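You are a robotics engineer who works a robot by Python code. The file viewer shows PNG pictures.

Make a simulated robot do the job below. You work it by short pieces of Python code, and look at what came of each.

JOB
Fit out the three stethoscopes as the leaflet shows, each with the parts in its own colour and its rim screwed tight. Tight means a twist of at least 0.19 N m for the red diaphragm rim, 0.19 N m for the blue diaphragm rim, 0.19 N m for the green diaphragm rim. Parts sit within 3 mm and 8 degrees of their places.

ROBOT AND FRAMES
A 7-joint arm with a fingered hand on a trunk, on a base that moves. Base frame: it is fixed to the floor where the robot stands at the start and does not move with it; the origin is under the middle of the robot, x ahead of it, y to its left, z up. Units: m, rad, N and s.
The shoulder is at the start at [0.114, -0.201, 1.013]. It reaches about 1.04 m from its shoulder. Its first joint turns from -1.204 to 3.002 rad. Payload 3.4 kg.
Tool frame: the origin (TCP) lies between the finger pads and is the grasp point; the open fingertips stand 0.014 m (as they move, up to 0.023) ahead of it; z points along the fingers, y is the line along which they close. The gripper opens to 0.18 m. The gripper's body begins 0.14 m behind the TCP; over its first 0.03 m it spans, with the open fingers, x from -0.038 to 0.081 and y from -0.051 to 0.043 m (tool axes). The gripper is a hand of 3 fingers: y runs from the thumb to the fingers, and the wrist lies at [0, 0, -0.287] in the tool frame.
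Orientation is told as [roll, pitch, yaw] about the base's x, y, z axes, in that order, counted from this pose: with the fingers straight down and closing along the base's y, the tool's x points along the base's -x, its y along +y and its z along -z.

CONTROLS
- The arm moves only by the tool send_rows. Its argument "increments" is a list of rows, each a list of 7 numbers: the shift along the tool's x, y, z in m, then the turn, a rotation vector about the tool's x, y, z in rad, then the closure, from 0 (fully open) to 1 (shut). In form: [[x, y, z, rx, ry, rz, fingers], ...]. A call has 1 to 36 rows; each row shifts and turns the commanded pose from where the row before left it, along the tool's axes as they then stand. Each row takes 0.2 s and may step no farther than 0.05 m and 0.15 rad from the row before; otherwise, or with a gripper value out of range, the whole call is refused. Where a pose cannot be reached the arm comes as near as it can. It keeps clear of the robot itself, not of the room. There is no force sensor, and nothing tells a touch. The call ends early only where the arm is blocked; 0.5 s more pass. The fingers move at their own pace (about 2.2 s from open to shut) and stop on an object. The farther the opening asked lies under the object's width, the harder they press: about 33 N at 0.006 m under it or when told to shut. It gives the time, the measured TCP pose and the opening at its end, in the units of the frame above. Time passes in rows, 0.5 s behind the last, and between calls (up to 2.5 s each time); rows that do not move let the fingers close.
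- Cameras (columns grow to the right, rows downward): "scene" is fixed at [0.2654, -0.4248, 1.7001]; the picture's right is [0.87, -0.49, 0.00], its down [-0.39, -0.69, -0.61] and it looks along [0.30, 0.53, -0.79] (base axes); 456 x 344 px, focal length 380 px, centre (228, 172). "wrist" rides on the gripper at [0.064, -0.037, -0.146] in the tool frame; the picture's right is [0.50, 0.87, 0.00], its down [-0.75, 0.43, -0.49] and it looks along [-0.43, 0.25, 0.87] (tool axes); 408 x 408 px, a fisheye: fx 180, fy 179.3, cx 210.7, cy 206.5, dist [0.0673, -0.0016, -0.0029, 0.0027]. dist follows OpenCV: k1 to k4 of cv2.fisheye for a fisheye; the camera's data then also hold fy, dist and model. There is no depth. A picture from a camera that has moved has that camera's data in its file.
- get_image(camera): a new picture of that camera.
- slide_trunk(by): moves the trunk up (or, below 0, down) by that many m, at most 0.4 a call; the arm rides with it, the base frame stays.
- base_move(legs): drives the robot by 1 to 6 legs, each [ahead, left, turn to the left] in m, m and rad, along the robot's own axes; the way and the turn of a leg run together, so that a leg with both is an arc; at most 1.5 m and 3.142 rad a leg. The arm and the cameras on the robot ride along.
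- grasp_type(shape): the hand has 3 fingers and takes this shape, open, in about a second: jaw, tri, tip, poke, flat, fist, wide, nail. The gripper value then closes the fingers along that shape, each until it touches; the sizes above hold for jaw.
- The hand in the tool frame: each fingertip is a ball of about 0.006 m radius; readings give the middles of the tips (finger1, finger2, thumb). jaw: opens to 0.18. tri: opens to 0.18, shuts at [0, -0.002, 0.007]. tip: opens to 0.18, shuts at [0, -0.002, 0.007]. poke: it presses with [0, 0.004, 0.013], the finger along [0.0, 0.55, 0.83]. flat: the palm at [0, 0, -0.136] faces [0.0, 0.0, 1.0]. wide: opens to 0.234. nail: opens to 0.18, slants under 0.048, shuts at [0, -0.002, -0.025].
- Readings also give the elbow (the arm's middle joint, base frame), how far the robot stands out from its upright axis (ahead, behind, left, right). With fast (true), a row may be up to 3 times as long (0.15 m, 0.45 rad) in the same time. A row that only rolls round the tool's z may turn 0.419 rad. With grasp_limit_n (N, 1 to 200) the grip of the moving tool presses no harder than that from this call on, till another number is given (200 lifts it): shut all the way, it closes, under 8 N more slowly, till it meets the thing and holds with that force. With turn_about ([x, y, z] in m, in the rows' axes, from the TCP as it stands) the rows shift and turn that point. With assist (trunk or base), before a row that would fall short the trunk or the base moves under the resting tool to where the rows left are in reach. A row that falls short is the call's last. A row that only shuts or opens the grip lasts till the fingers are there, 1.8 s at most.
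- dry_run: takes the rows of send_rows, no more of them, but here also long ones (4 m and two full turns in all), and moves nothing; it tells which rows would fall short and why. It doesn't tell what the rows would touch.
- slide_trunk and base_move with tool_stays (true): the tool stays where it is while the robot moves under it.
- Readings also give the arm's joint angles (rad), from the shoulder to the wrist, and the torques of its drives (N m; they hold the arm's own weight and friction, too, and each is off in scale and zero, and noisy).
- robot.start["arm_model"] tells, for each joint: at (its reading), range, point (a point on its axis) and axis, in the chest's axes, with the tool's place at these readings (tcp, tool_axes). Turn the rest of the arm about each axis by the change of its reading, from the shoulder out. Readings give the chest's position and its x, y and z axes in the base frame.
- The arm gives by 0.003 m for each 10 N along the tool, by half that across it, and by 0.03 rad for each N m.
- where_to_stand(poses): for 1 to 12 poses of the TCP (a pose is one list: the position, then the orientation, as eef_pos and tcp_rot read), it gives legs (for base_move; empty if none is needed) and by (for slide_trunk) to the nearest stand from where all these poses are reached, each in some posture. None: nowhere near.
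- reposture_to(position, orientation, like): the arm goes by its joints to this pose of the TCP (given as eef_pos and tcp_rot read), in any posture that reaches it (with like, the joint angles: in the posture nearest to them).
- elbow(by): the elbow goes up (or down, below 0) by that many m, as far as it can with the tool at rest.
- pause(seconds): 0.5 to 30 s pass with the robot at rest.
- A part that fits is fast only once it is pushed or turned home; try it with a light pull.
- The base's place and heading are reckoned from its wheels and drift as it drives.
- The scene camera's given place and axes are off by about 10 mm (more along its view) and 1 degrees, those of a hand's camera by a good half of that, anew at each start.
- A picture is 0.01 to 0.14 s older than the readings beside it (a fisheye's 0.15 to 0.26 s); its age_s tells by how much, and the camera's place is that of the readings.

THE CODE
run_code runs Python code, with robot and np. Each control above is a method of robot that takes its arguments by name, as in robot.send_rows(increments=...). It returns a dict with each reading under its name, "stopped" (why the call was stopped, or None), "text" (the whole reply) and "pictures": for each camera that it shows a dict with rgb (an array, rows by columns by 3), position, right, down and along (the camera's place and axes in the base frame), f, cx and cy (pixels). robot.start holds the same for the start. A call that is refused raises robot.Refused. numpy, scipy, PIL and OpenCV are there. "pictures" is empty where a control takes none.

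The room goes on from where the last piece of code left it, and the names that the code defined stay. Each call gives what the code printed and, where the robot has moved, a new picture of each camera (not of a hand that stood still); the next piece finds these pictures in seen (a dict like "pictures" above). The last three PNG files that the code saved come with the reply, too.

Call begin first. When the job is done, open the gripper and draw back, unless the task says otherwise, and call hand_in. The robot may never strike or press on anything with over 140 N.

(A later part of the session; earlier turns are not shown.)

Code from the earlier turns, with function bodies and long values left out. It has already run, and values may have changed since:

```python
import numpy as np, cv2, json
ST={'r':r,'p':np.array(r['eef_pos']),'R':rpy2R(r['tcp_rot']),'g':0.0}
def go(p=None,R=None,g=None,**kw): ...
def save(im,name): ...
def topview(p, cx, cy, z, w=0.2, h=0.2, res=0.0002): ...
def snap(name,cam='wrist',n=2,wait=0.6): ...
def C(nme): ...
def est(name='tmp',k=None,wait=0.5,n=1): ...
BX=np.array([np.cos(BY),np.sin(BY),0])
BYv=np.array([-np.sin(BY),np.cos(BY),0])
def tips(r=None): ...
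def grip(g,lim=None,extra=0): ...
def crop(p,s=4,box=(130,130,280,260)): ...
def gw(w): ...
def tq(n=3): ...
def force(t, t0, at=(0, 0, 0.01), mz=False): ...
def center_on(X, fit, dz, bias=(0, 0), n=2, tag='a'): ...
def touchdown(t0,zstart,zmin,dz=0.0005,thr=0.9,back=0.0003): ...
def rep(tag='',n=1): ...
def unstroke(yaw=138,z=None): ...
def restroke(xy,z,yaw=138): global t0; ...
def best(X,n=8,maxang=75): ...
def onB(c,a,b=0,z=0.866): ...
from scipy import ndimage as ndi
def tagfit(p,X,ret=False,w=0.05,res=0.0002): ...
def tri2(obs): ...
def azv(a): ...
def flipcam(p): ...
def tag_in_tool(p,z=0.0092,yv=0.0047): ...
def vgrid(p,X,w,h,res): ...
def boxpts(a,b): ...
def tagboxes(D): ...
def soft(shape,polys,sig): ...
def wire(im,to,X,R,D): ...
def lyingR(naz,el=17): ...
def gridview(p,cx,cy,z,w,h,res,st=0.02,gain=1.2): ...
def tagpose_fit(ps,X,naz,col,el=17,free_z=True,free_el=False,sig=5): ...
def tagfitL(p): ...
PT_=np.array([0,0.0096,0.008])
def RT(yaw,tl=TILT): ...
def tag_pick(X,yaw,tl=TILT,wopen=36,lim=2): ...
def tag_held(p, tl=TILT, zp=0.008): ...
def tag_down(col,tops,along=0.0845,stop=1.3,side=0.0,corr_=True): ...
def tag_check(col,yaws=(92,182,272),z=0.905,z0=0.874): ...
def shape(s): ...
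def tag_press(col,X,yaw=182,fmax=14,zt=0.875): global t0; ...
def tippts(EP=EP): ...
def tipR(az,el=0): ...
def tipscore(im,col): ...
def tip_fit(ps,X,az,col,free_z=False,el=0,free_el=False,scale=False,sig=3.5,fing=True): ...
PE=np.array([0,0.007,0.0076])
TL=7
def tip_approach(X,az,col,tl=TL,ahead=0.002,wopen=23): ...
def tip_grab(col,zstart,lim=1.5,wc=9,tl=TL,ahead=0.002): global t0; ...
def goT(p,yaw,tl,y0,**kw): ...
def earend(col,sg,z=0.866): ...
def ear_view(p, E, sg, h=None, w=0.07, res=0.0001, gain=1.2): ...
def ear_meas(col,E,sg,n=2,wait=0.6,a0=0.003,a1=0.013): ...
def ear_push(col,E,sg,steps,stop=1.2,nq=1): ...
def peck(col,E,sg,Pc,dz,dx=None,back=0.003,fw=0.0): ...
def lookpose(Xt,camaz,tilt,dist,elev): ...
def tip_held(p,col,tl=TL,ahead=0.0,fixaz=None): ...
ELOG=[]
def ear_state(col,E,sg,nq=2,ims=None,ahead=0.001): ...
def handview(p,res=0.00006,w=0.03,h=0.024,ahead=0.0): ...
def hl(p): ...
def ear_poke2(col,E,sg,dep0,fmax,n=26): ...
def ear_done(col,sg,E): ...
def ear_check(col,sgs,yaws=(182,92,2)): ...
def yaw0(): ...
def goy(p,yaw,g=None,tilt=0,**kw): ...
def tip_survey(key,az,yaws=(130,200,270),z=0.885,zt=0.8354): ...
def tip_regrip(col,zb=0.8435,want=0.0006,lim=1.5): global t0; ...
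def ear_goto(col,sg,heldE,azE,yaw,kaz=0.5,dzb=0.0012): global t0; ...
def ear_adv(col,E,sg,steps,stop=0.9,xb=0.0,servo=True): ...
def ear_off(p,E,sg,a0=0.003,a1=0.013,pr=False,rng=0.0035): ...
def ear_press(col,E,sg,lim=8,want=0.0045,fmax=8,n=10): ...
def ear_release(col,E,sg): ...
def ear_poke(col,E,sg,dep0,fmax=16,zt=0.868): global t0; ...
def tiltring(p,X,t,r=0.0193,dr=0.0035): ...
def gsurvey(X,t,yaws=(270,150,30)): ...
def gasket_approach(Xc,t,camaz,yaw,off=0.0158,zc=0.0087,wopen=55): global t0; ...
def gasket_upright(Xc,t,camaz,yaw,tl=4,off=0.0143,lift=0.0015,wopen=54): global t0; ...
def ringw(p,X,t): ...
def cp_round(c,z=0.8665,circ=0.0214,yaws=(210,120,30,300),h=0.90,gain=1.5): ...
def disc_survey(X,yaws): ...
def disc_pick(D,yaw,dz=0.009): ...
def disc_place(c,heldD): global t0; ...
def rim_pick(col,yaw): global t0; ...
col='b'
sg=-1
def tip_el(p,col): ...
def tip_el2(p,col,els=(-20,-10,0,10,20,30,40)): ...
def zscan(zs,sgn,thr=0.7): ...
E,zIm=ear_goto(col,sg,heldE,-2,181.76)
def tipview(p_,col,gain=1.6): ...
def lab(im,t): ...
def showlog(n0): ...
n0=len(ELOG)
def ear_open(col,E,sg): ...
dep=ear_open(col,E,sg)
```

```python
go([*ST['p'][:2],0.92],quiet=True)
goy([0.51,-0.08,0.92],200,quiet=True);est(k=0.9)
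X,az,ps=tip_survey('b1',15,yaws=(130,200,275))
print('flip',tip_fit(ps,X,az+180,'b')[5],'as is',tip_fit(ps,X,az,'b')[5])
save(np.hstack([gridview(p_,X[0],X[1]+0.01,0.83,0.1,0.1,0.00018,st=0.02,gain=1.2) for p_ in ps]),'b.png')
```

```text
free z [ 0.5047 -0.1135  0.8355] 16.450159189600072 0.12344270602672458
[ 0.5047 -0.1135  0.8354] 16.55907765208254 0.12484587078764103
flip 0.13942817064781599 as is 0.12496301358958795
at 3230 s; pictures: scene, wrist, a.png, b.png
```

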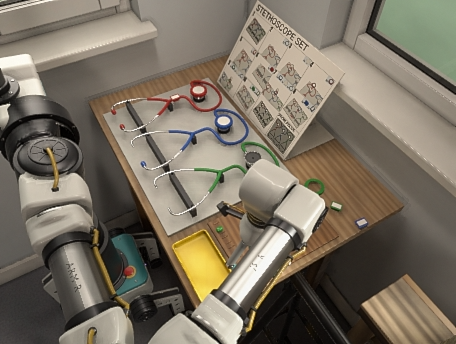

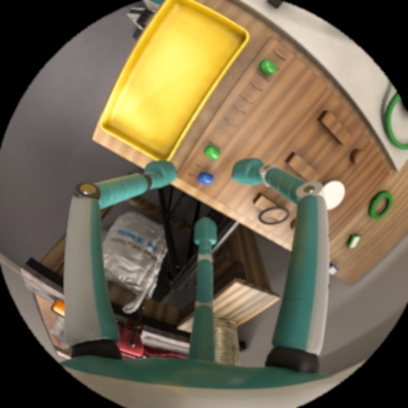

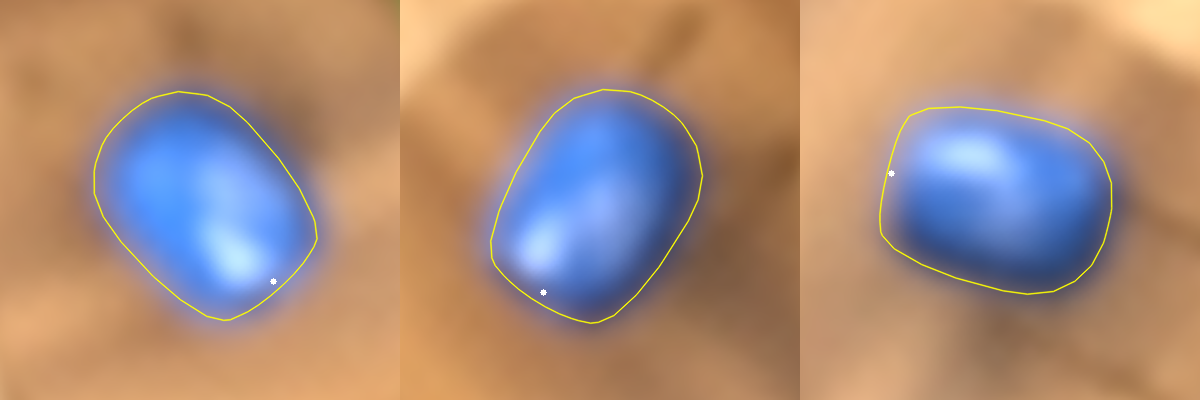

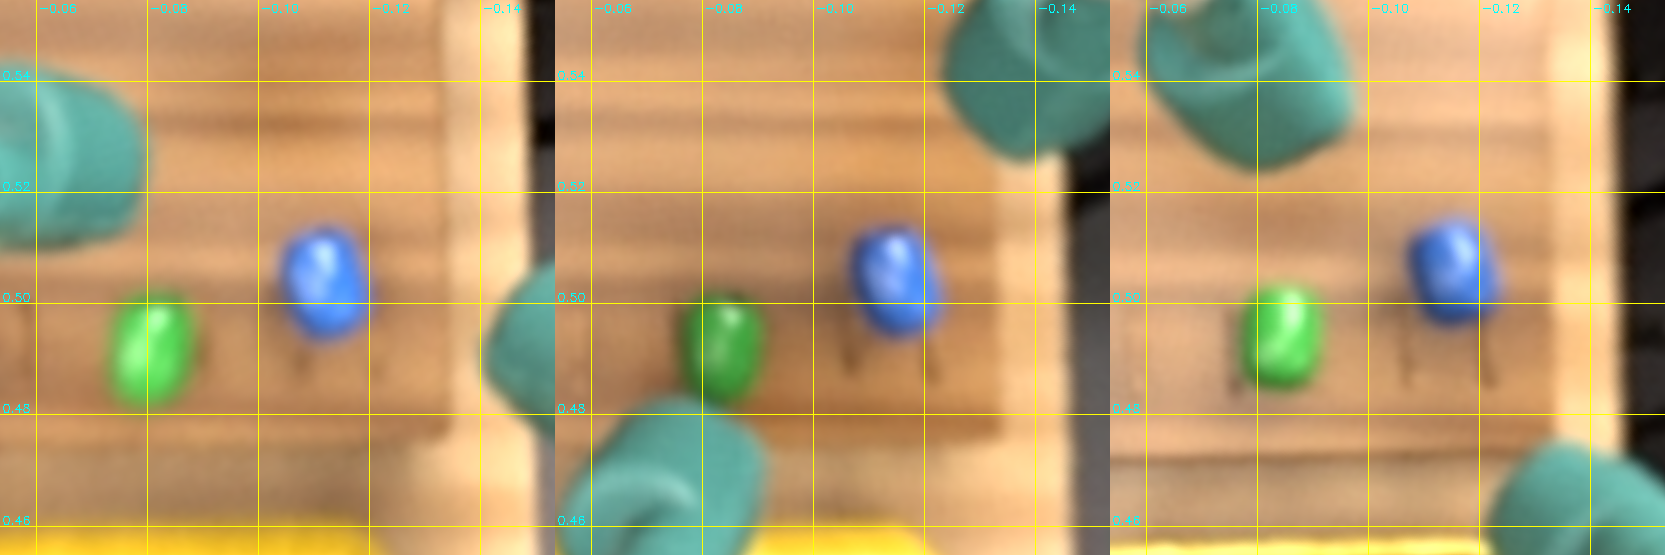

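```python
goy([X[0],X[1],0.885],az+270,quiet=True)
off,im,p=tip_approach(X,az,'b',ahead=0,wopen=22)
print(np.round(ST['r']['joint angles'],2),tips())
save(np.hstack([crop(p,5,(150,140,260,245))]),'a.png')
```

```text
gop [ 0.4989 -0.1152  0.8598] [array([-2.3,  1.4,  1.4]), array([-0.4, -0.6,  0.2])] [ 0.    0.05 -0.08] q [ 1.45  1.57 -1.37  2.02 -1.57  1.67 -2.98]
 h 0.016 [ -0.2  -0.6 -15.9] az 16.7
 h 0.008 [ 0.5 -0.8 -8.3] az 14.4
 h 0.004 [-0.1  0.2 -3.9] az 9.8
[ 1.43  1.57 -1.38  2.02 -1.58  1.64 -2.99] w 0.0213 r [17.4 17.3 18.6] z [7.5 7.  7.4]
at 3240 s; pictures: scene, wrist, a.png
```

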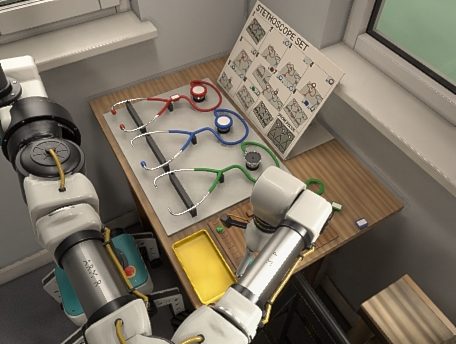

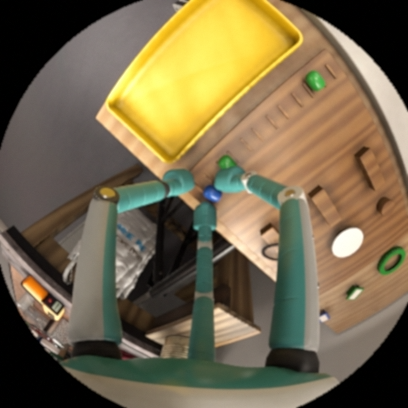

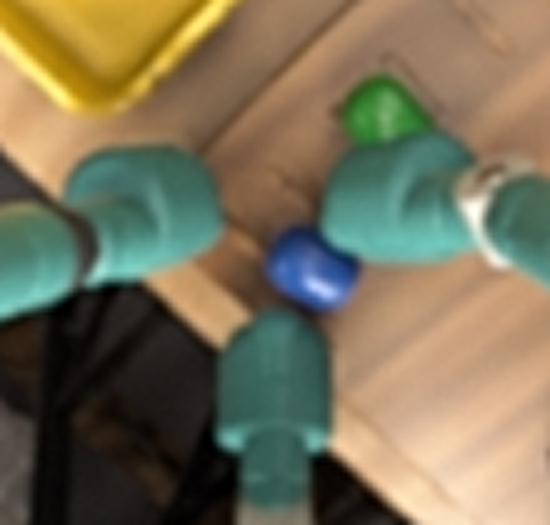

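```python
t0=tq(2);zc=touchdown(t0,ST['p'][2]-0.0005,0.841,dz=0.0004,thr=0.6,back=0.0006)
p=C(snap('ep0',n=2));h,a_,im=tip_held(p,'b');print(p['P'],tips(),np.round(force(tq(2),t0,at=PE),1))
save(np.hstack([crop(p,5,(150,140,260,245))]),'a.png')
```

```text
touch at cmd z 0.8456 F [-0.1 -0.2  0.8]
  tip off pinch mm [-0.1  0.6  0. ] az -3.8 rms 0.11
[ 0.4991 -0.1164  0.8458] w 0.0213 r [17.4 17.3 18.6] z [7.5 7.  7.4] [0.  0.  0.1]
at 3249 s; pictures: scene, wrist, a.png
```

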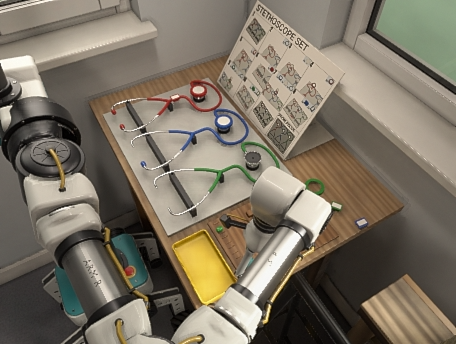

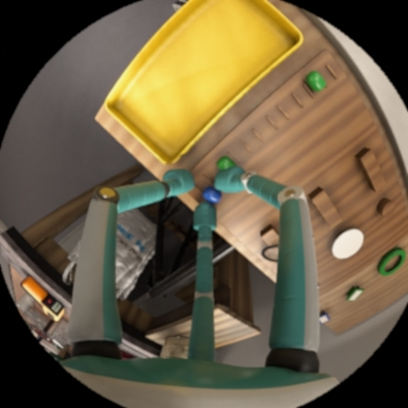

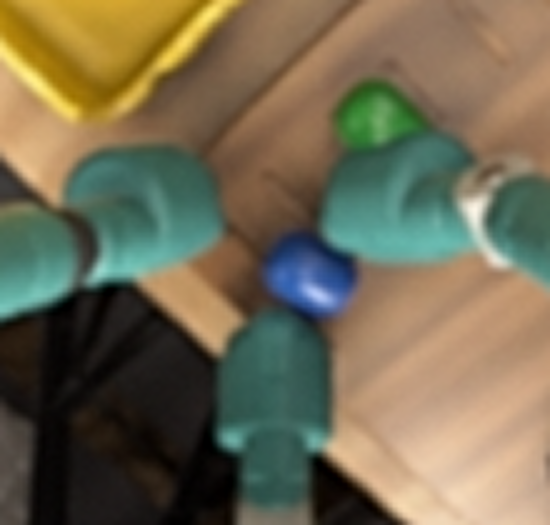

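```python
grip(gw(10),1.5);print(tips());p=C(snap('a'));tip_held(p,'b');ims=[crop(p,5,(150,140,260,245))]
go(ST['p']+[0,0,0.004],quiet=True,step=0.002);print(tips());p=C(snap('a'));tip_held(p,'b');ims.append(crop(p,5,(150,140,260,245)))
save(np.hstack(ims),'a.png')
```

```text
w 0.0119 r [13.3 13.6 10.7] z [6.9 7.7 6.9]
  tip off pinch mm [-1.8  0.1  0. ] az -8.8 rms 0.06
w 0.0112 r [11.4 12.7 10.7] z [7.  7.2 6.9]
  tip off pinch mm [-1.8  0.2  0. ] az -7.8 rms 0.06
at 3253 s; pictures: scene, wrist, a.png
```

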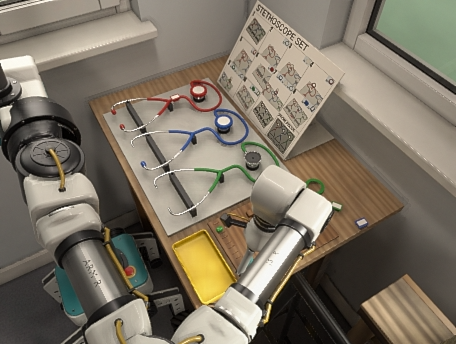

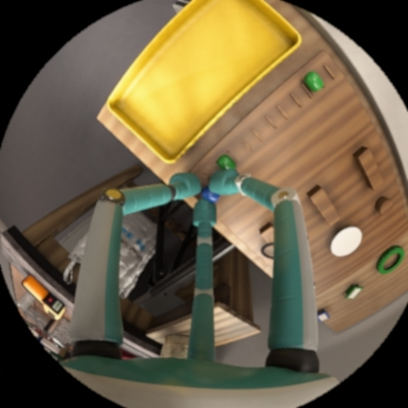

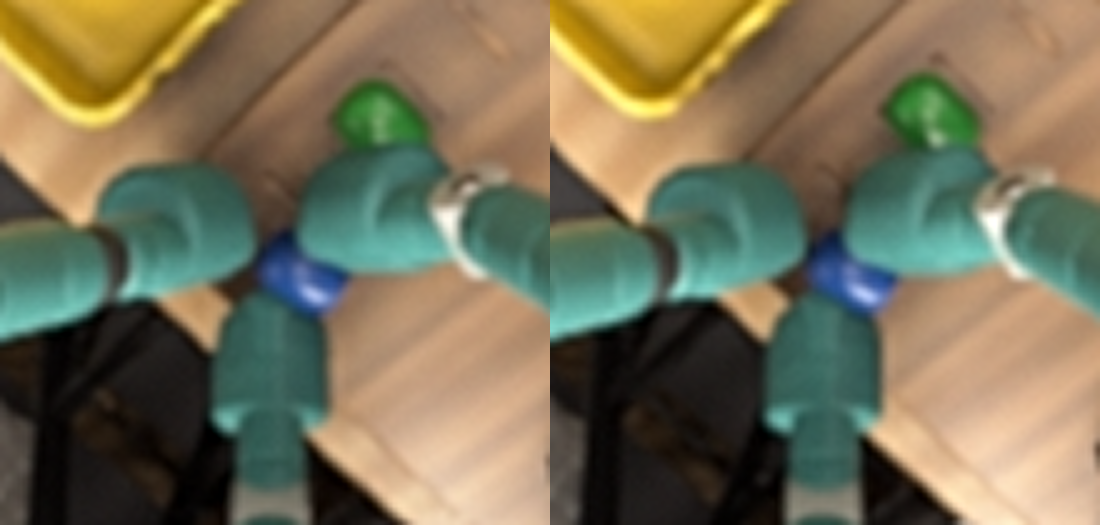

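```python
go(ST['p']+[0.028,0.008,0],quiet=True,step=0.006)
go([0.525,-0.055,ST['p'][2]],RT(268,TL),quiet=True,step=0.008,astep=0.05);print(tips())
est(k=0.6);t0=tq(2);zc=touchdown(t0,0.8485,0.841,dz=0.0004,thr=0.6,back=0.0003)
grip(gw(25),2);robot.pause(seconds=1);p=C(snap('a'));tip_held(p,'b');print(p['P'],tips())
heldE,azE=tip_regrip('b');print(heldE,azE)
save(tipview(C('ep2'),'b',1.1),'b.png')
```

```text
w 0.0108 r [10.9 11.2 10.7] z [7.6 7.4 6.9]
  touch at cmd z 0.8472 F [-0.1  0.   0.8]
  tip off pinch mm [3.1 0.6 0. ] az 0.0 rms 0.11
[ 0.5265 -0.0554  0.8474] w 0.0239 r [18.5 18.8 18.5] z [6.7 7.5 8.6]
  tip off pinch mm [ 3.6 -0.5  0. ] az -1.5 rms 0.13
  tip off pinch mm [0.4 1.3 0. ] az -4.3 rms 0.11
  tip off pinch mm [-0.3  0.2  0. ] az -1.1 rms 0.12
  tip off pinch mm [-0.4  1.1  0. ] az -1.9 rms 0.12
  touch at cmd z 0.8438 F [ 0.2 -0.1  1.7]
  tip off pinch mm [0.2 0.2 0. ] az 1.2 rms 0.14
[ 0.5287 -0.0562  0.8446]
w 0.0147 r [14.5 13.2 10.7] z [7.2 7.1 7.2] [-0.1  0.1 -0.1]
  tip off pinch mm [-1.2 -0.   0. ] az -5.1 rms 0.11
w 0.0148 r [14.5 13.2 10.7] z [7.2 7.1 7.2]
  tip off pinch mm [-1.2 -0.   0. ] az -5.5 rms 0.10
[-0.      0.0058  0.0077] -5.460451903110412
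at 3285 s; pictures: scene, wrist, a.png, b.png
```

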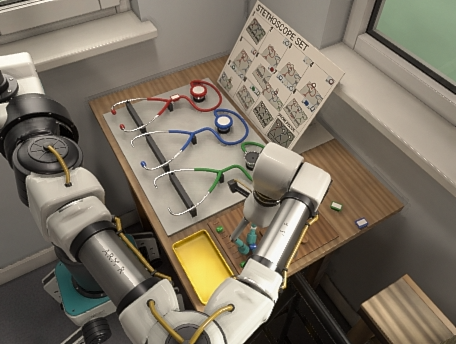

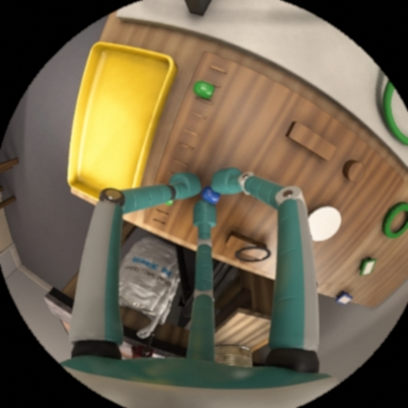

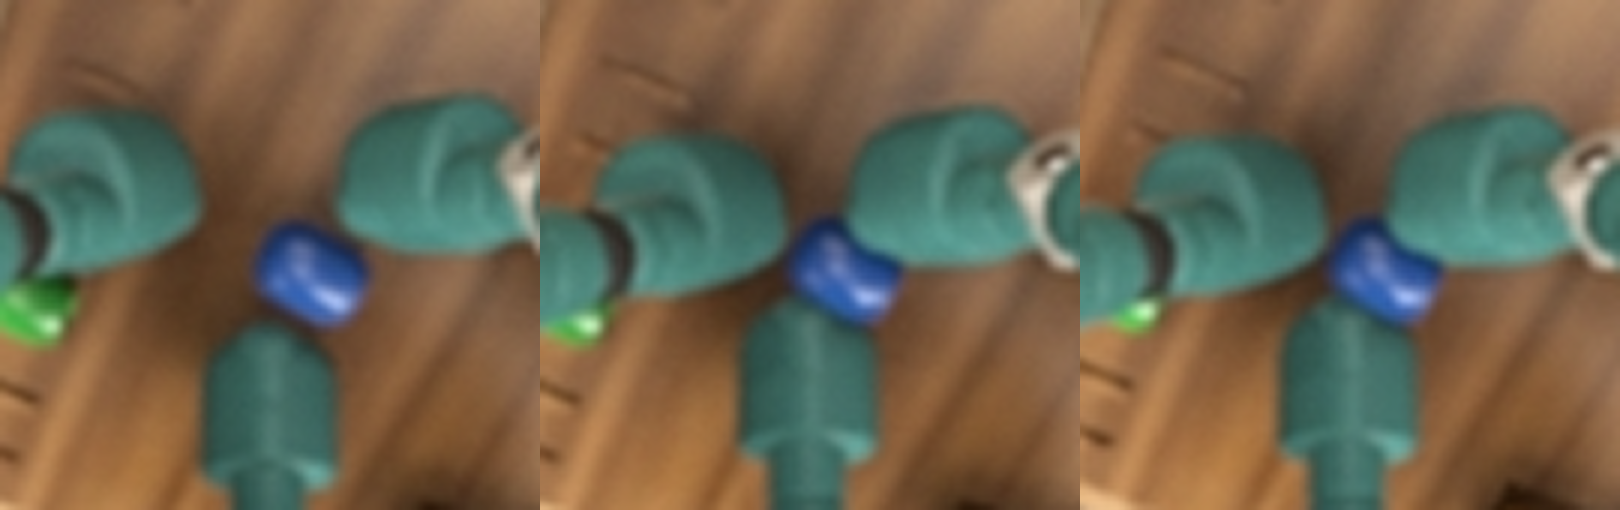

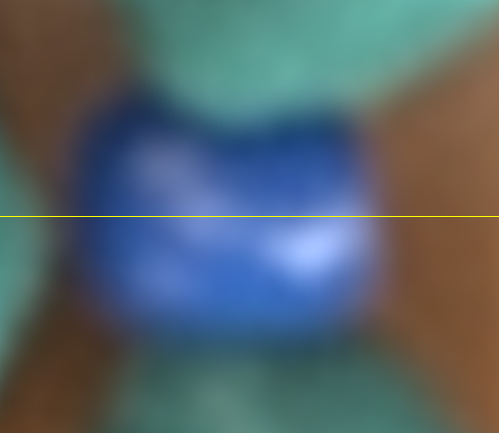

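```python
sg=1
E,zIm=ear_goto(col,sg,heldE,0,361.0,dzb=0.0002)
print(ST['p'],np.round(ST['r']['joint angles'],2))
save(tipview(C('a'),'b'),'b.png')
```

```text
gop [0.3843 0.3468 0.8895] [array([-2.1,  0.9, -0.7]), array([ 0.5, -0.6,  0.1])] [ 0.04 -0.25 -0.12] q [ 1.66  0.12 -1.54  2.18 -1.51  1.72 -2.67]
  tip off pinch mm [-0.7  0.2  0. ] az 0.8 rms 0.12
  tube off 0.9 score 0.45
w 0.0148 r [14.5 13.2 10.7] z [7.2 7.1 7.2]
  touch at cmd z 0.8853 F [-0.   0.5  1.5]
touch meas 0.8848 [-0.1 -1.3 -0.3]
  tip off pinch mm [-0.7 -0.   0. ] az -4.1 rms 0.11
  tip z 0.8673 dx -0.7 gap 6.5
   TCP z 0.8757 want 0.8759
  tip off pinch mm [-0.7 -0.1  0. ] az -5.1 rms 0.11
  tip z 0.8679 dx 0.1 gap 5.5
   TCP z 0.8763 want 0.8759
[0.3847 0.3487 0.8764] [ 1.63  0.12 -1.57  2.18 -1.54  1.7  -2.68]
at 3316 s; pictures: scene, wrist, a.png, b.png
```

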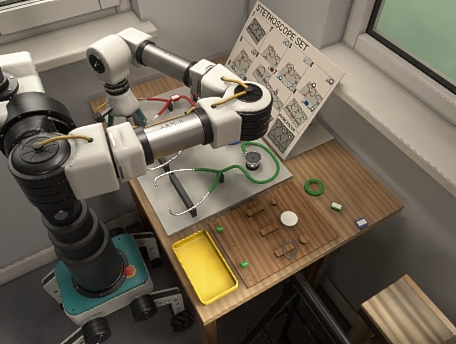

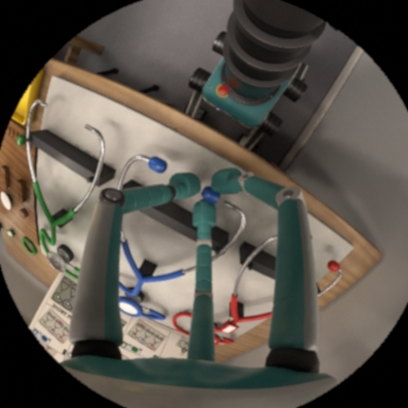

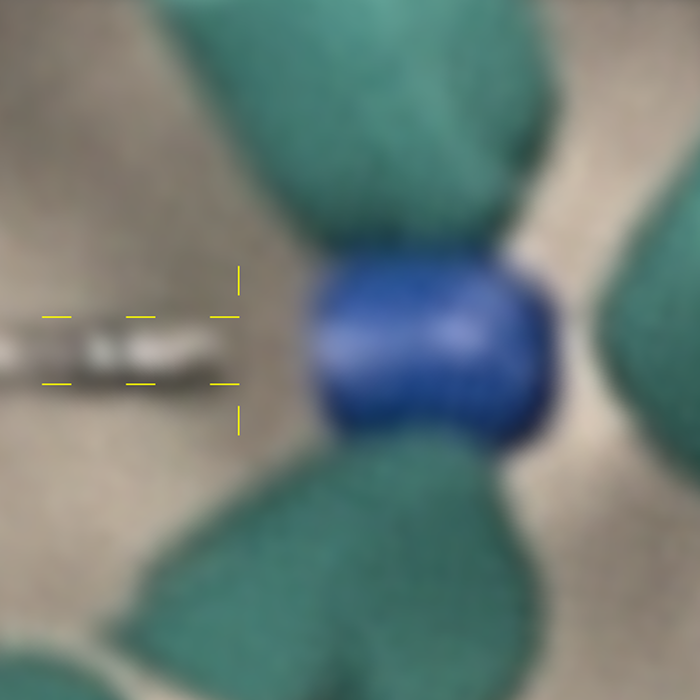

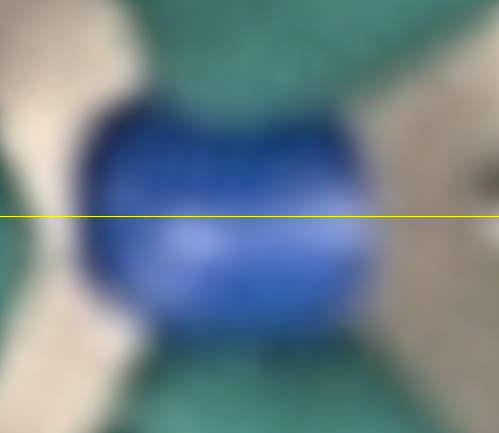

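```python
n0=len(ELOG)
F,dep=ear_adv(col,E,sg,[0.002,0.0015,0.001]+[0.0008]*8)
showlog(n0)
```

```text
#107 depth meas -3.9 cmd -2.8 dx 0.6 z 0.8670 Fax -0.0 Fx 0.0 Fz -0.1 in hand [-0.7 -0. ] az -4.2 w 15.0
#108 depth meas -2.7 cmd -1.2 dx 0.2 z 0.8678 Fax 0.0 Fx -0.0 Fz 0.0 in hand [-0.7 -0. ] az -3.5 w 15.0
#109 depth meas -1.6 cmd -0.2 dx -0.0 z 0.8673 Fax 0.0 Fx -0.1 Fz 0.2 in hand [-0.7 -0.1] az -5.2 w 15.0
#110 depth meas -0.2 cmd 0.6 dx 0.3 z 0.8676 Fax 0.1 Fx 0.1 Fz -0.0 in hand [-0.7 -0. ] az -6.1 w 15.0
#111 depth meas -0.3 cmd 1.4 dx 0.3 z 0.8676 Fax 0.0 Fx 0.1 Fz 0.5 in hand [-0.7 -0. ] az -6.6 w 15.0
#112 depth meas 0.6 cmd 1.8 dx 0.6 z 0.8670 Fax 0.3 Fx -0.3 Fz 0.8 in hand [-1.1  0.3] az -9.8 w 14.8
#113 depth meas 0.6 cmd 1.9 dx 0.6 z 0.8673 Fax 0.8 Fx -0.2 Fz -0.1 in hand [-1.8  0.2] az -9.5 w 14.6
#114 depth meas 0.8 cmd 2.5 dx 0.1 z 0.8676 Fax 0.8 Fx -0.4 Fz 0.2 in hand [-1.9  0.3] az -5.6 w 14.6
#115 depth meas 0.8 cmd 2.2 dx 0.3 z 0.8654 Fax 1.5 Fx -0.6 Fz -0.6 in hand [-3.   0.3] az -5.7 w 14.5
at 3326 s; pictures: scene, wrist, a.png
```

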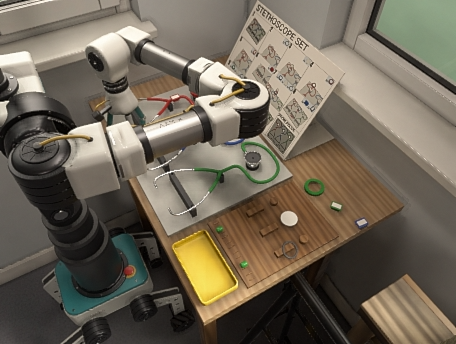

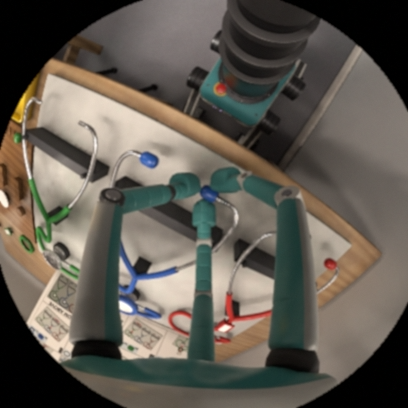

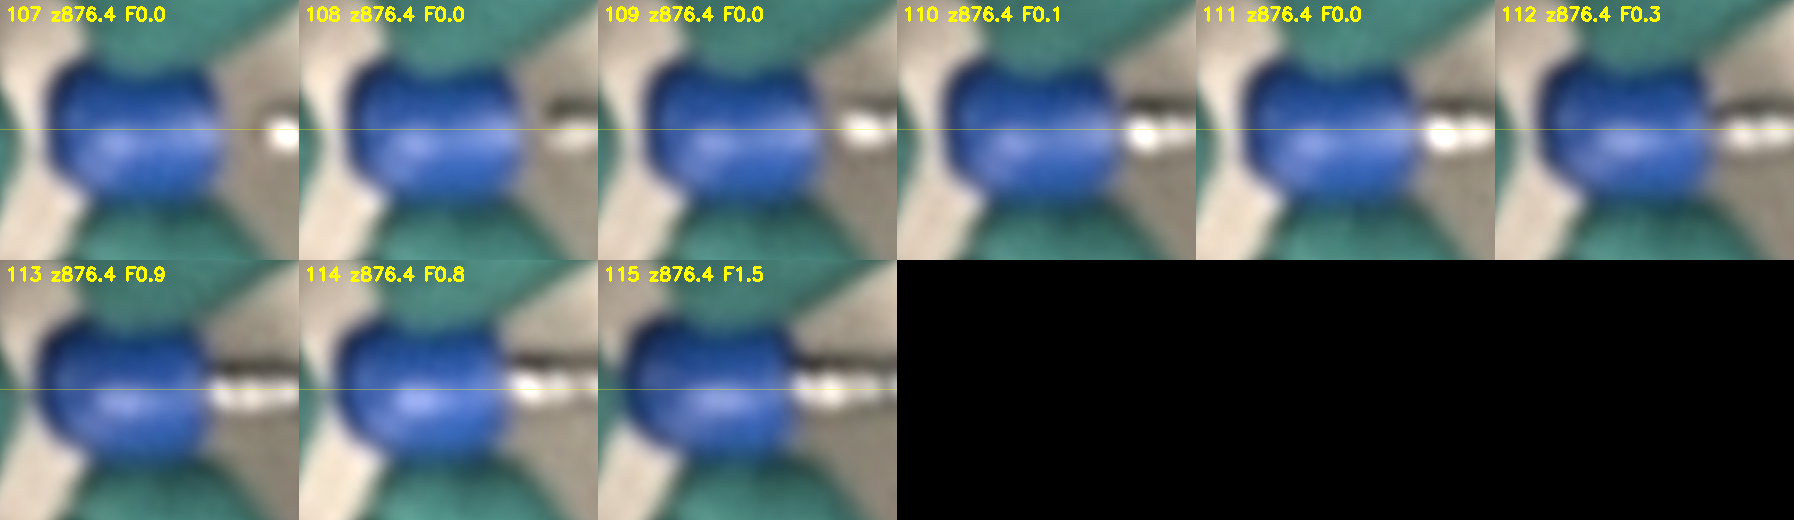

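```python
n0=len(ELOG)
go(ST['p']+[0,0,0.0008],quiet=True,step=0.002);ear_state(col,E,sg,nq=1,ahead=0.002)
grip(gw(8),4);ear_state(col,E,sg,nq=1,ahead=0.002)
for i in range(2):
    go(ST['p']+sg*BYv*0.001,quiet=True,step=0.002,tol=0.014);ear_state(col,E,sg,nq=1,ahead=0.003)
showlog(n0-1)
```

```text
#116 depth meas 1.7 cmd 2.4 dx 0.3 z 0.8662 Fax 0.9 Fx 0.1 Fz -0.2 in hand [-2.8  0.1] az -3.7 w 14.5
#117 depth meas 1.5 cmd 2.0 dx 0.1 z 0.8665 Fax 1.1 Fx -0.6 Fz 0.2 in hand [-3.2  0.4] az -4.6 w 12.5
#118 depth meas 2.0 cmd 2.7 dx 0.4 z 0.8674 Fax 2.3 Fx -0.5 Fz -0.3 in hand [-3.5  0.1] az -3.6 w 12.7
#119 depth meas 1.2 cmd 3.3 dx 0.5 z 0.8677 Fax 3.0 Fx -0.3 Fz -0.3 in hand [-4.   0.1] az -5.0 w 12.5
at 3330 s; pictures: scene, wrist, a.png
```

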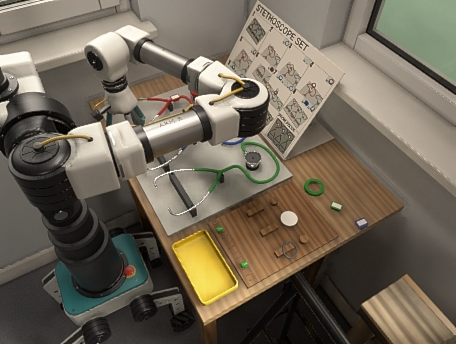

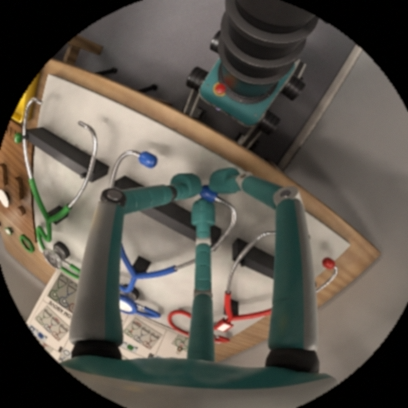

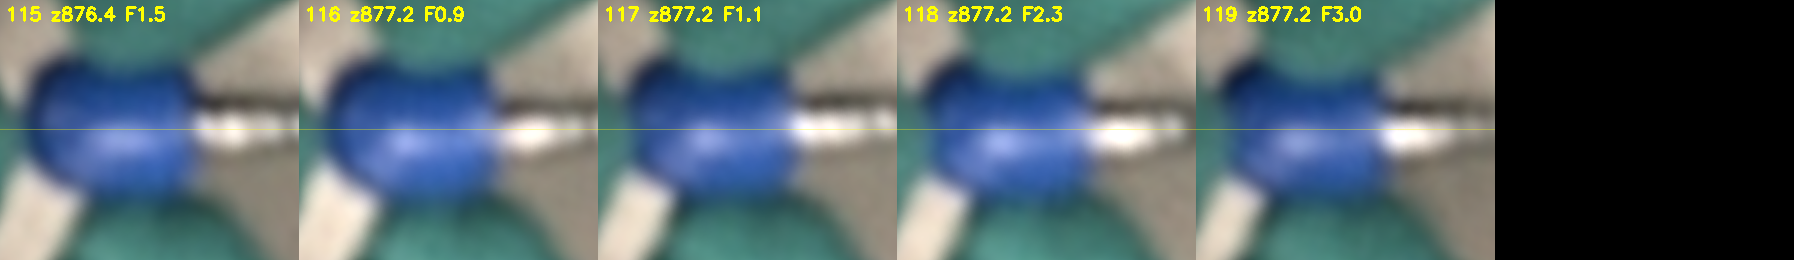

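```python
n0=len(ELOG)
F,dep=ear_press(col,E,sg,want=0.0055)
if ELOG and dep<0.006: F,dep=ear_press(col,E,sg,lim=9,want=0.007,fmax=11,n=4)
showlog(n0-1)
```

```text
#120 depth meas 1.8 cmd 3.9 dx 0.0 z 0.8680 Fax 3.0 Fx -0.3 Fz 0.7 in hand [-3.3 -0.2] az -2.5 w 14.0
#121 depth meas 2.7 cmd 4.6 dx 0.2 z 0.8679 Fax 4.2 Fx -0.5 Fz 1.0 in hand [-3.7 -0. ] az -3.7 w 13.8
#122 depth meas 3.2 cmd 5.5 dx -0.1 z 0.8687 Fax 4.7 Fx -0.7 Fz 1.1 in hand [-3.7  0.1] az -0.5 w 13.8
#123 depth meas 3.3 cmd 6.1 dx 0.2 z 0.8681 Fax 5.6 Fx 0.0 Fz 1.4 in hand [-4.1 -0.1] az -3.0 w 14.1
#124 depth meas 3.4 cmd 6.8 dx 0.1 z 0.8686 Fax 5.1 Fx -0.6 Fz 0.7 in hand [-4.5  0.1] az -2.1 w 13.6
#125 depth meas 3.7 cmd 7.4 dx 0.5 z 0.8687 Fax 6.7 Fx 0.2 Fz 1.6 in hand [-4.8 -0.1] az -3.4 w 13.1
#126 depth meas 4.5 cmd 8.3 dx 0.4 z 0.8690 Fax 7.8 Fx 0.3 Fz 0.4 in hand [-4.9  0.1] az -3.3 w 13.9
#127 depth meas 4.4 cmd 8.7 dx 0.2 z 0.8695 Fax 8.3 Fx 0.4 Fz 0.8 in hand [-5.5  0.3] az -0.4 w 12.6
#128 depth meas 4.6 cmd 8.9 dx 0.2 z 0.8696 Fax 8.2 Fx 0.5 Fz 1.0 in hand [-5.4  0.4] az -1.4 w 13.4
#129 depth meas 5.4 cmd 9.8 dx -0.1 z 0.8698 Fax 9.3 Fx -0.0 Fz 0.8 in hand [-5.5  0.6] az 0.2 w 13.4
#130 depth meas 7.9 cmd 11.3 dx 0.1 z 0.8694 Fax 7.1 Fx 0.6 Fz 1.3 in hand [-4.9  0.5] az -0.2 w 13.4
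at 3342 s; pictures: scene, wrist, a.png
```

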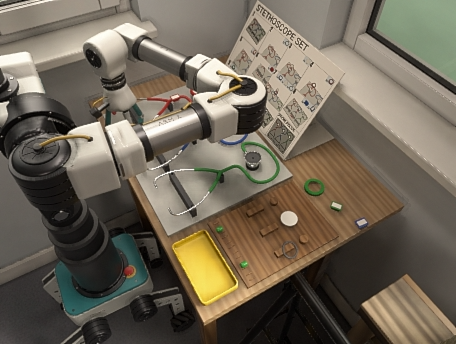

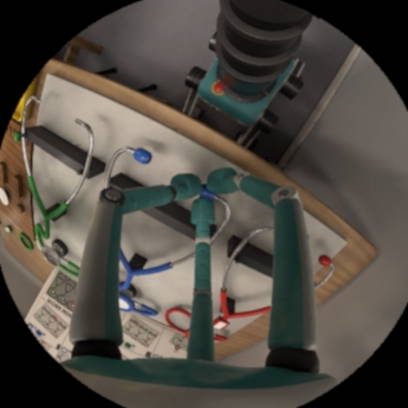

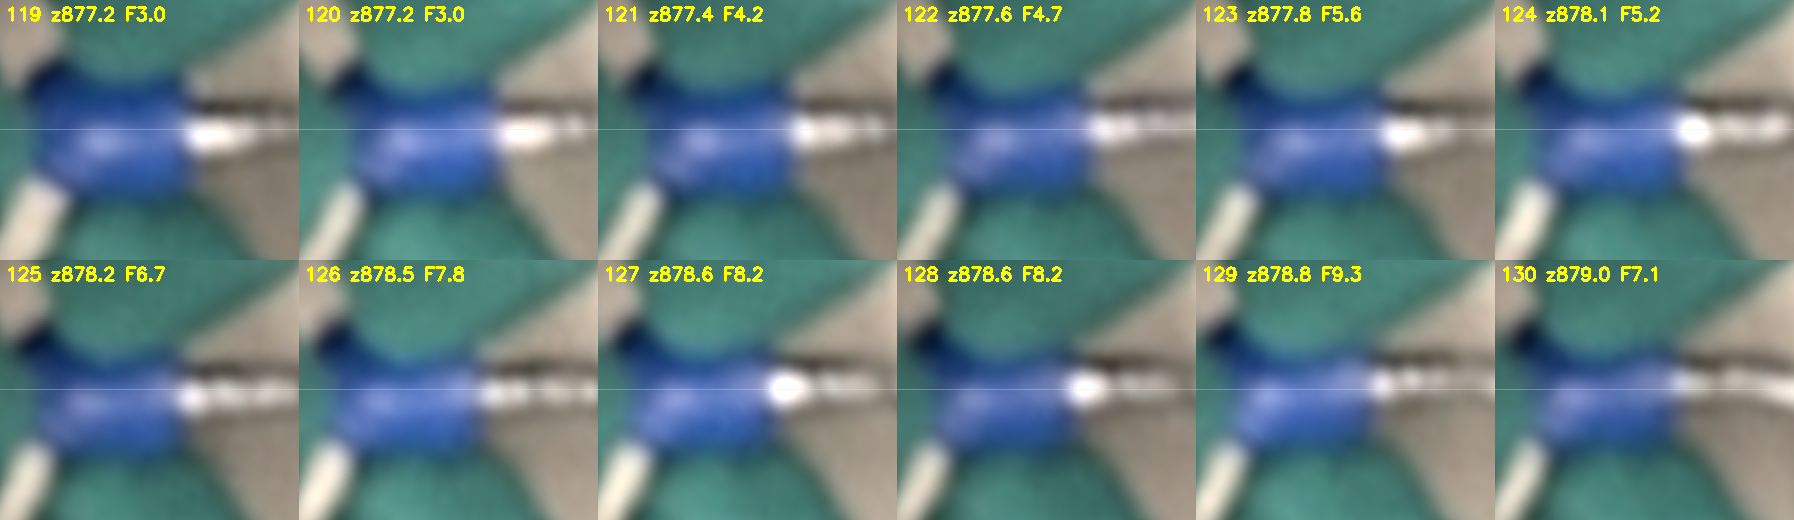

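```python
dep=ear_release(col,E,sg)
```

```text
#131 depth meas 8.4 cmd 10.0 dx -0.2 z 0.8695 Fax 4.7 Fx -0.8 Fz 0.7 in hand [-4.3  0.7] az 1.6 w 12.7
#132 depth meas 8.4 cmd 9.5 dx 0.1 z 0.8702 Fax 1.1 Fx 0.4 Fz 1.0 in hand [-2.8  0.5] az -0.7 w 13.5
#133 depth meas 8.5 cmd 9.1 dx 0.1 z 0.8703 Fax -0.8 Fx -0.5 Fz 0.2 in hand [-1.7  0.7] az -3.4 w 14.0
#134 depth meas 7.7 cmd 9.1 dx 0.2 z 0.8694 Fax -2.0 Fx -0.8 Fz 1.0 in hand [-0.1  0.8] az -7.0 w 14.5
[0.3844 0.3681 0.868 ] 89.58037079961866 depth 9.3 dx 0.7
at 3349 s; pictures: scene, wrist, b.png
```

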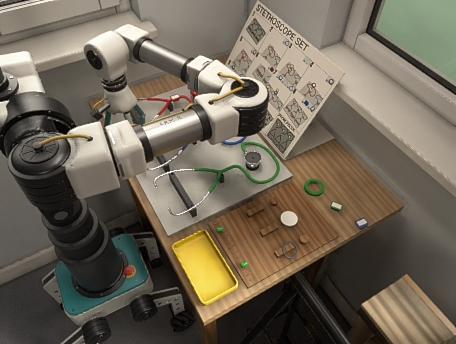

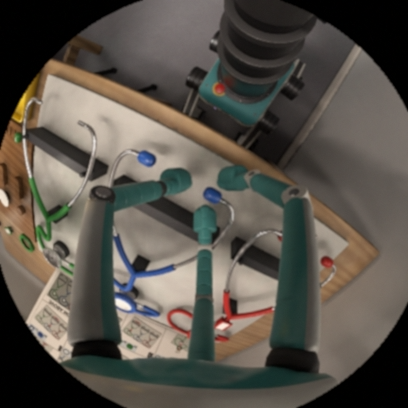

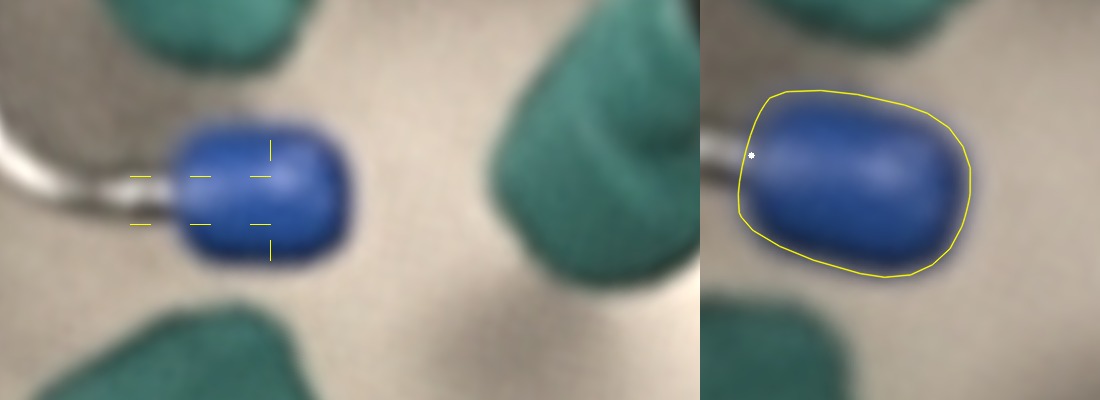

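```python
ear_poke(col,E,sg,dep)
ear_check(col,[-1,1],yaws=(362,272,182,92))
```

```text
gop [0.3847 0.3507 0.8753] [array([ 0.2, -0.2,  0.4]), array([-0.2, -0.1,  0.2]), array([-0.1, -0.1,  0.3])] [-0.04  0.17  0.24] q [ 1.61  0.2  -1.53  2.26 -1.6   1.64 -2.69]
TCP mm:F   -15.8:-0.0(-0.3,-0.6) -14.5:0.3(-0.0,0.0) -13.9:0.9(0.1,0.8) -13.0:1.4(-0.3,-0.5) -11.8:3.1(-0.5,0.6) -11.5:4.2(-0.6,0.3) -11.3:5.0(-0.8,-1.0) -11.0:5.5(-0.6,0.3) -11.0:7.0(-0.3,0.2) -10.2:7.9(-0.2,0.1) -9.9:8.3(-0.2,-0.1) -8.6:10.5(0.1,0.5) -8.7:12.5(0.1,0.9) -8.5:13.7(-0.3,0.2) -8.0:15.3(-0.6,-0.1) -7.7:16.6(0.1,-0.7)
b -1 [0.386  0.2946 0.8686] depth 9.4 dx -0.0 az off 2.0 rms 0.14
b 1 [0.3845 0.3694 0.8684] depth 10.6 dx 0.8 az off 1.0 rms 0.13
at 3398 s; pictures: scene, wrist
```

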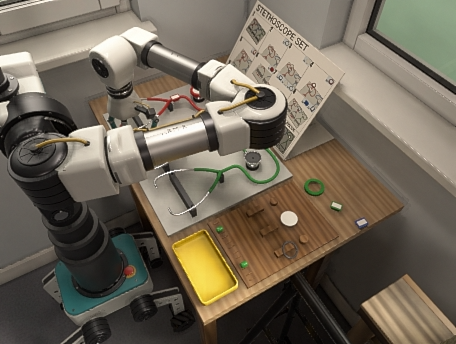

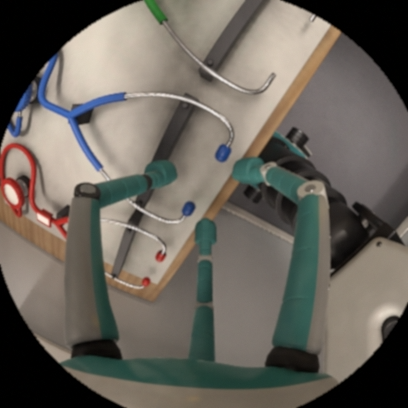

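```python
go([*ST['p'][:2],0.93],quiet=True)
goy([0.62,0.0,0.93],90,quiet=True);goy([0.80,-0.11,0.91],87,quiet=True);est(k=0.9)
T0=np.array([0.821,-0.126,0.835]);obs=[];ps=[]
for yaw in (87,10,-20):
    try: goy([T0[0],T0[1],0.885],yaw,quiet=True)
    except Exception as e: print('skip',yaw,e);continue
    p=C(snap('bt%d'%yaw,wait=0.8));X1,az,sz=tagfit(p,T0,True);print(yaw,X1,az,sz);obs.append((p,X1));ps.append(p)
XT=tri2(obs);print(XT)
save(np.hstack([gridview(p_,T0[0],T0[1],0.8205,0.1,0.1,0.00018,st=0.02,gain=1.1) for p_ in ps]),'b.png')
```

```text
87 [ 0.8208 -0.1275  0.835 ] 1.4697644822972507 [0.0158 0.0261]
10 [ 0.8222 -0.1262  0.835 ] -5.250147182779983 [0.0136 0.0246]
-20 [ 0.8217 -0.1263  0.835 ] -4.85575735839916 [0.0138 0.0245]
[ 0.8213 -0.1269  0.836 ]
at 3412 s; pictures: scene, wrist, b.png
```

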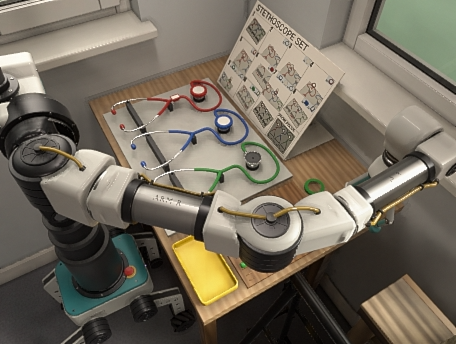

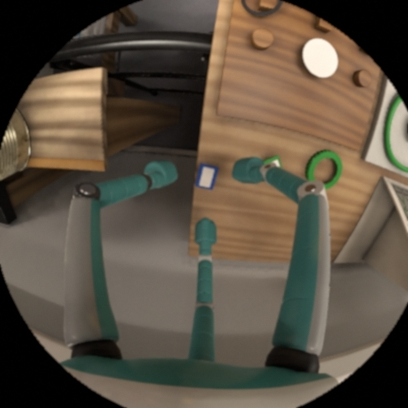

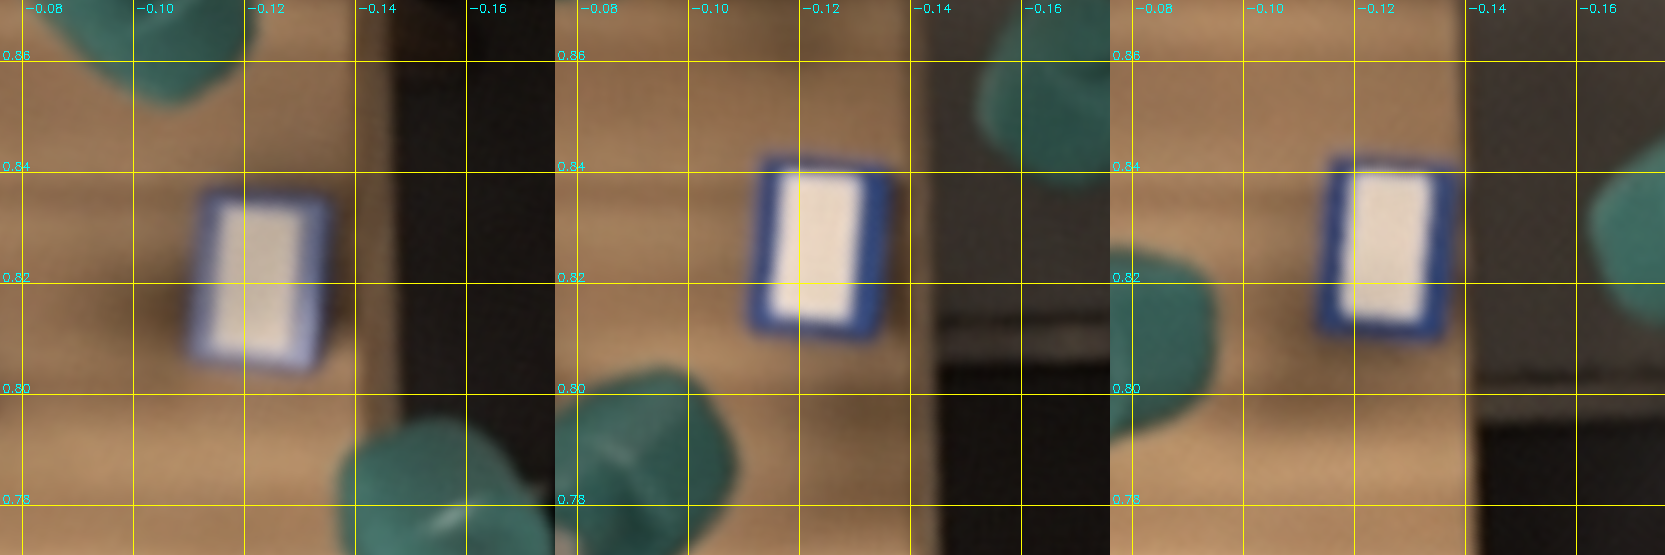

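```python
TAGC='b'
def tagscore(im):
    if TAGC=='b': return im[...,0]-3*np.clip(im[...,2]-0.92*im[...,0],0,None)
    if TAGC=='g': return im[...,2]-3*np.clip(im[...,1]-0.98*im[...,0],0,None)
    return im.min(2)
def tagfit(p,X,ret=False,w=0.05,res=0.0002):
    X=np.array(X,float)
    for it in range(2):
        im=topview(p,X[0],X[1],X[2],w,w,res);s=np.clip(tagscore(im),0,None);n=s.shape[0];c=n//2
        hi=np.median(s[c-12:c+12,c-12:c+12]);m=s>0.72*hi;m=ndi.binary_opening(m,iterations=3);lab,_=ndi.label(m);m=lab==lab[c,c]
        ring=ndi.binary_dilation(m,iterations=11)&~ndi.binary_dilation(m,iterations=7);lo=np.median(s[ring])
        near=ndi.binary_dilation(m,iterations=8)
        m=(s>0.5*(hi+lo))&near;lab,_=ndi.label(m);m=ndi.binary_fill_holes(lab==lab[c,c])
        v,u=np.nonzero(m);P=np.c_[X[0]+w/2-(v+.5)*res,X[1]+w/2-(u+.5)*res];X[:2]=P.mean(0)
        ev,evec=np.linalg.eigh(np.cov(P.T));az=(np.degrees(np.arctan2(evec[1,1],evec[0,1]))+90)%180-90
    return (X,az,np.sqrt(12*ev)) if ret else (X,az)
obs=[]
for p in ps:
    X1,az,sz=tagfit(p,T0,True);print(X1,az,sz);obs.append((p,X1))
XT=tri2(obs);print(XT,PT_)
XT[2]=0.835;yaw=85
goy([XT[0],XT[1],0.885],yaw,quiet=True)
R=RT(yaw,10);off=-R@PT_+[0,0,-0.0015];grip(gw(38),3)
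go(XT+off+[0,0,0.03],R,quiet=True,step=0.02)
p=center_on(XT+off,lambda p:tagfit(p,XT)[0]+off,0.0)
p=C(snap('a'));tag_held(p,10);print(p['P'],tips())
save(crop(p,5,(150,140,260,245)),'a.png')
```

```text
[ 0.8217 -0.1271  0.835 ] -3.359857975548209 [0.013  0.0242]
[ 0.8224 -0.1263  0.835 ] -5.0965209907323015 [0.0122 0.0236]
[ 0.8219 -0.1263  0.835 ] -5.347895206196313 [0.0124 0.0238]
[ 0.822  -0.1266  0.835 ] [0.     0.0096 0.008 ]
gop [ 0.83   -0.1273  0.855 ] [array([-0.8, -1.3, -0.7]), array([ 0.5, -1.6, -0.7])] [-0.06  0.04 -0.21] q [ 1.6   0.99 -1.51  1.14 -1.66  1.39  0.24]
  rel TCP mm [ -0.4  -0.2 -12.3] z err 0.3
  rel TCP mm [ 0.7  0.5 -5. ] z err 1.0
  rel TCP mm [ 0.  -1.3  0.1] z err -0.1
  tag off pinch mm [-0.1 -0.8  0. ] az 0.9 size [12.9 23.8]
[ 0.8303 -0.1266  0.8445] w 0.0373 r [26.1 25.2 24.1] z [8.6 7.  6.5]
at 3427 s; pictures: scene, wrist, a.png
```

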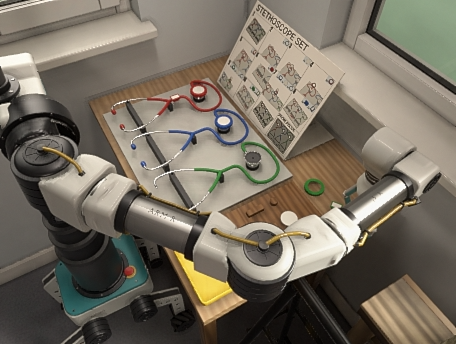

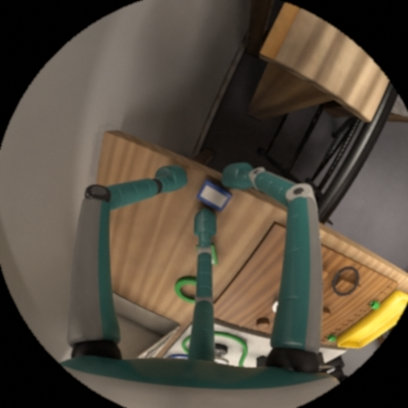

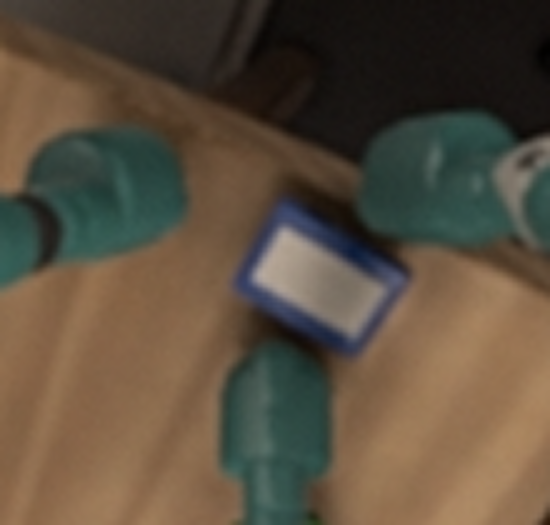

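```python
ims=[]
grip(gw(18),2);print(tips())
p=C(snap('a'));ims.append(crop(p,5,(150,140,260,245)));h0=tag_held(p,10)
go(ST['p']+[0,0.004,0.001],quiet=True,step=0.002)
go(ST['p']+[0,0.022,0.002],quiet=True,step=0.004);print(tips())
p=C(snap('b'));ims.append(crop(p,5,(150,140,260,245)));heldT,azT=tag_held(p,10)
robot.pause(seconds=6);p=C(snap('b'));ims.append(crop(p,5,(150,140,260,245)));heldT,azT=tag_held(p,10);print(tips())
save(np.hstack(ims),'a.png')
```

```text
w 0.0226 r [17.3 16.5 14.7] z [7.3 7.  6.4]
  tag off pinch mm [ 2.  -1.2  0. ] az 1.0 size [13.  23.8]
w 0.0221 r [15.4 15.5 14.7] z [6.2 7.3 6.4]
  tag off pinch mm [ 2.9 -0.8  0. ] az 0.7 size [12.4 23.4]
  tag off pinch mm [ 2.8 -0.8  0. ] az 0.5 size [12.4 23.3]
w 0.0221 r [15.4 15.5 14.7] z [6.2 7.3 6.4]
at 3443 s; pictures: scene, wrist, a.png
```

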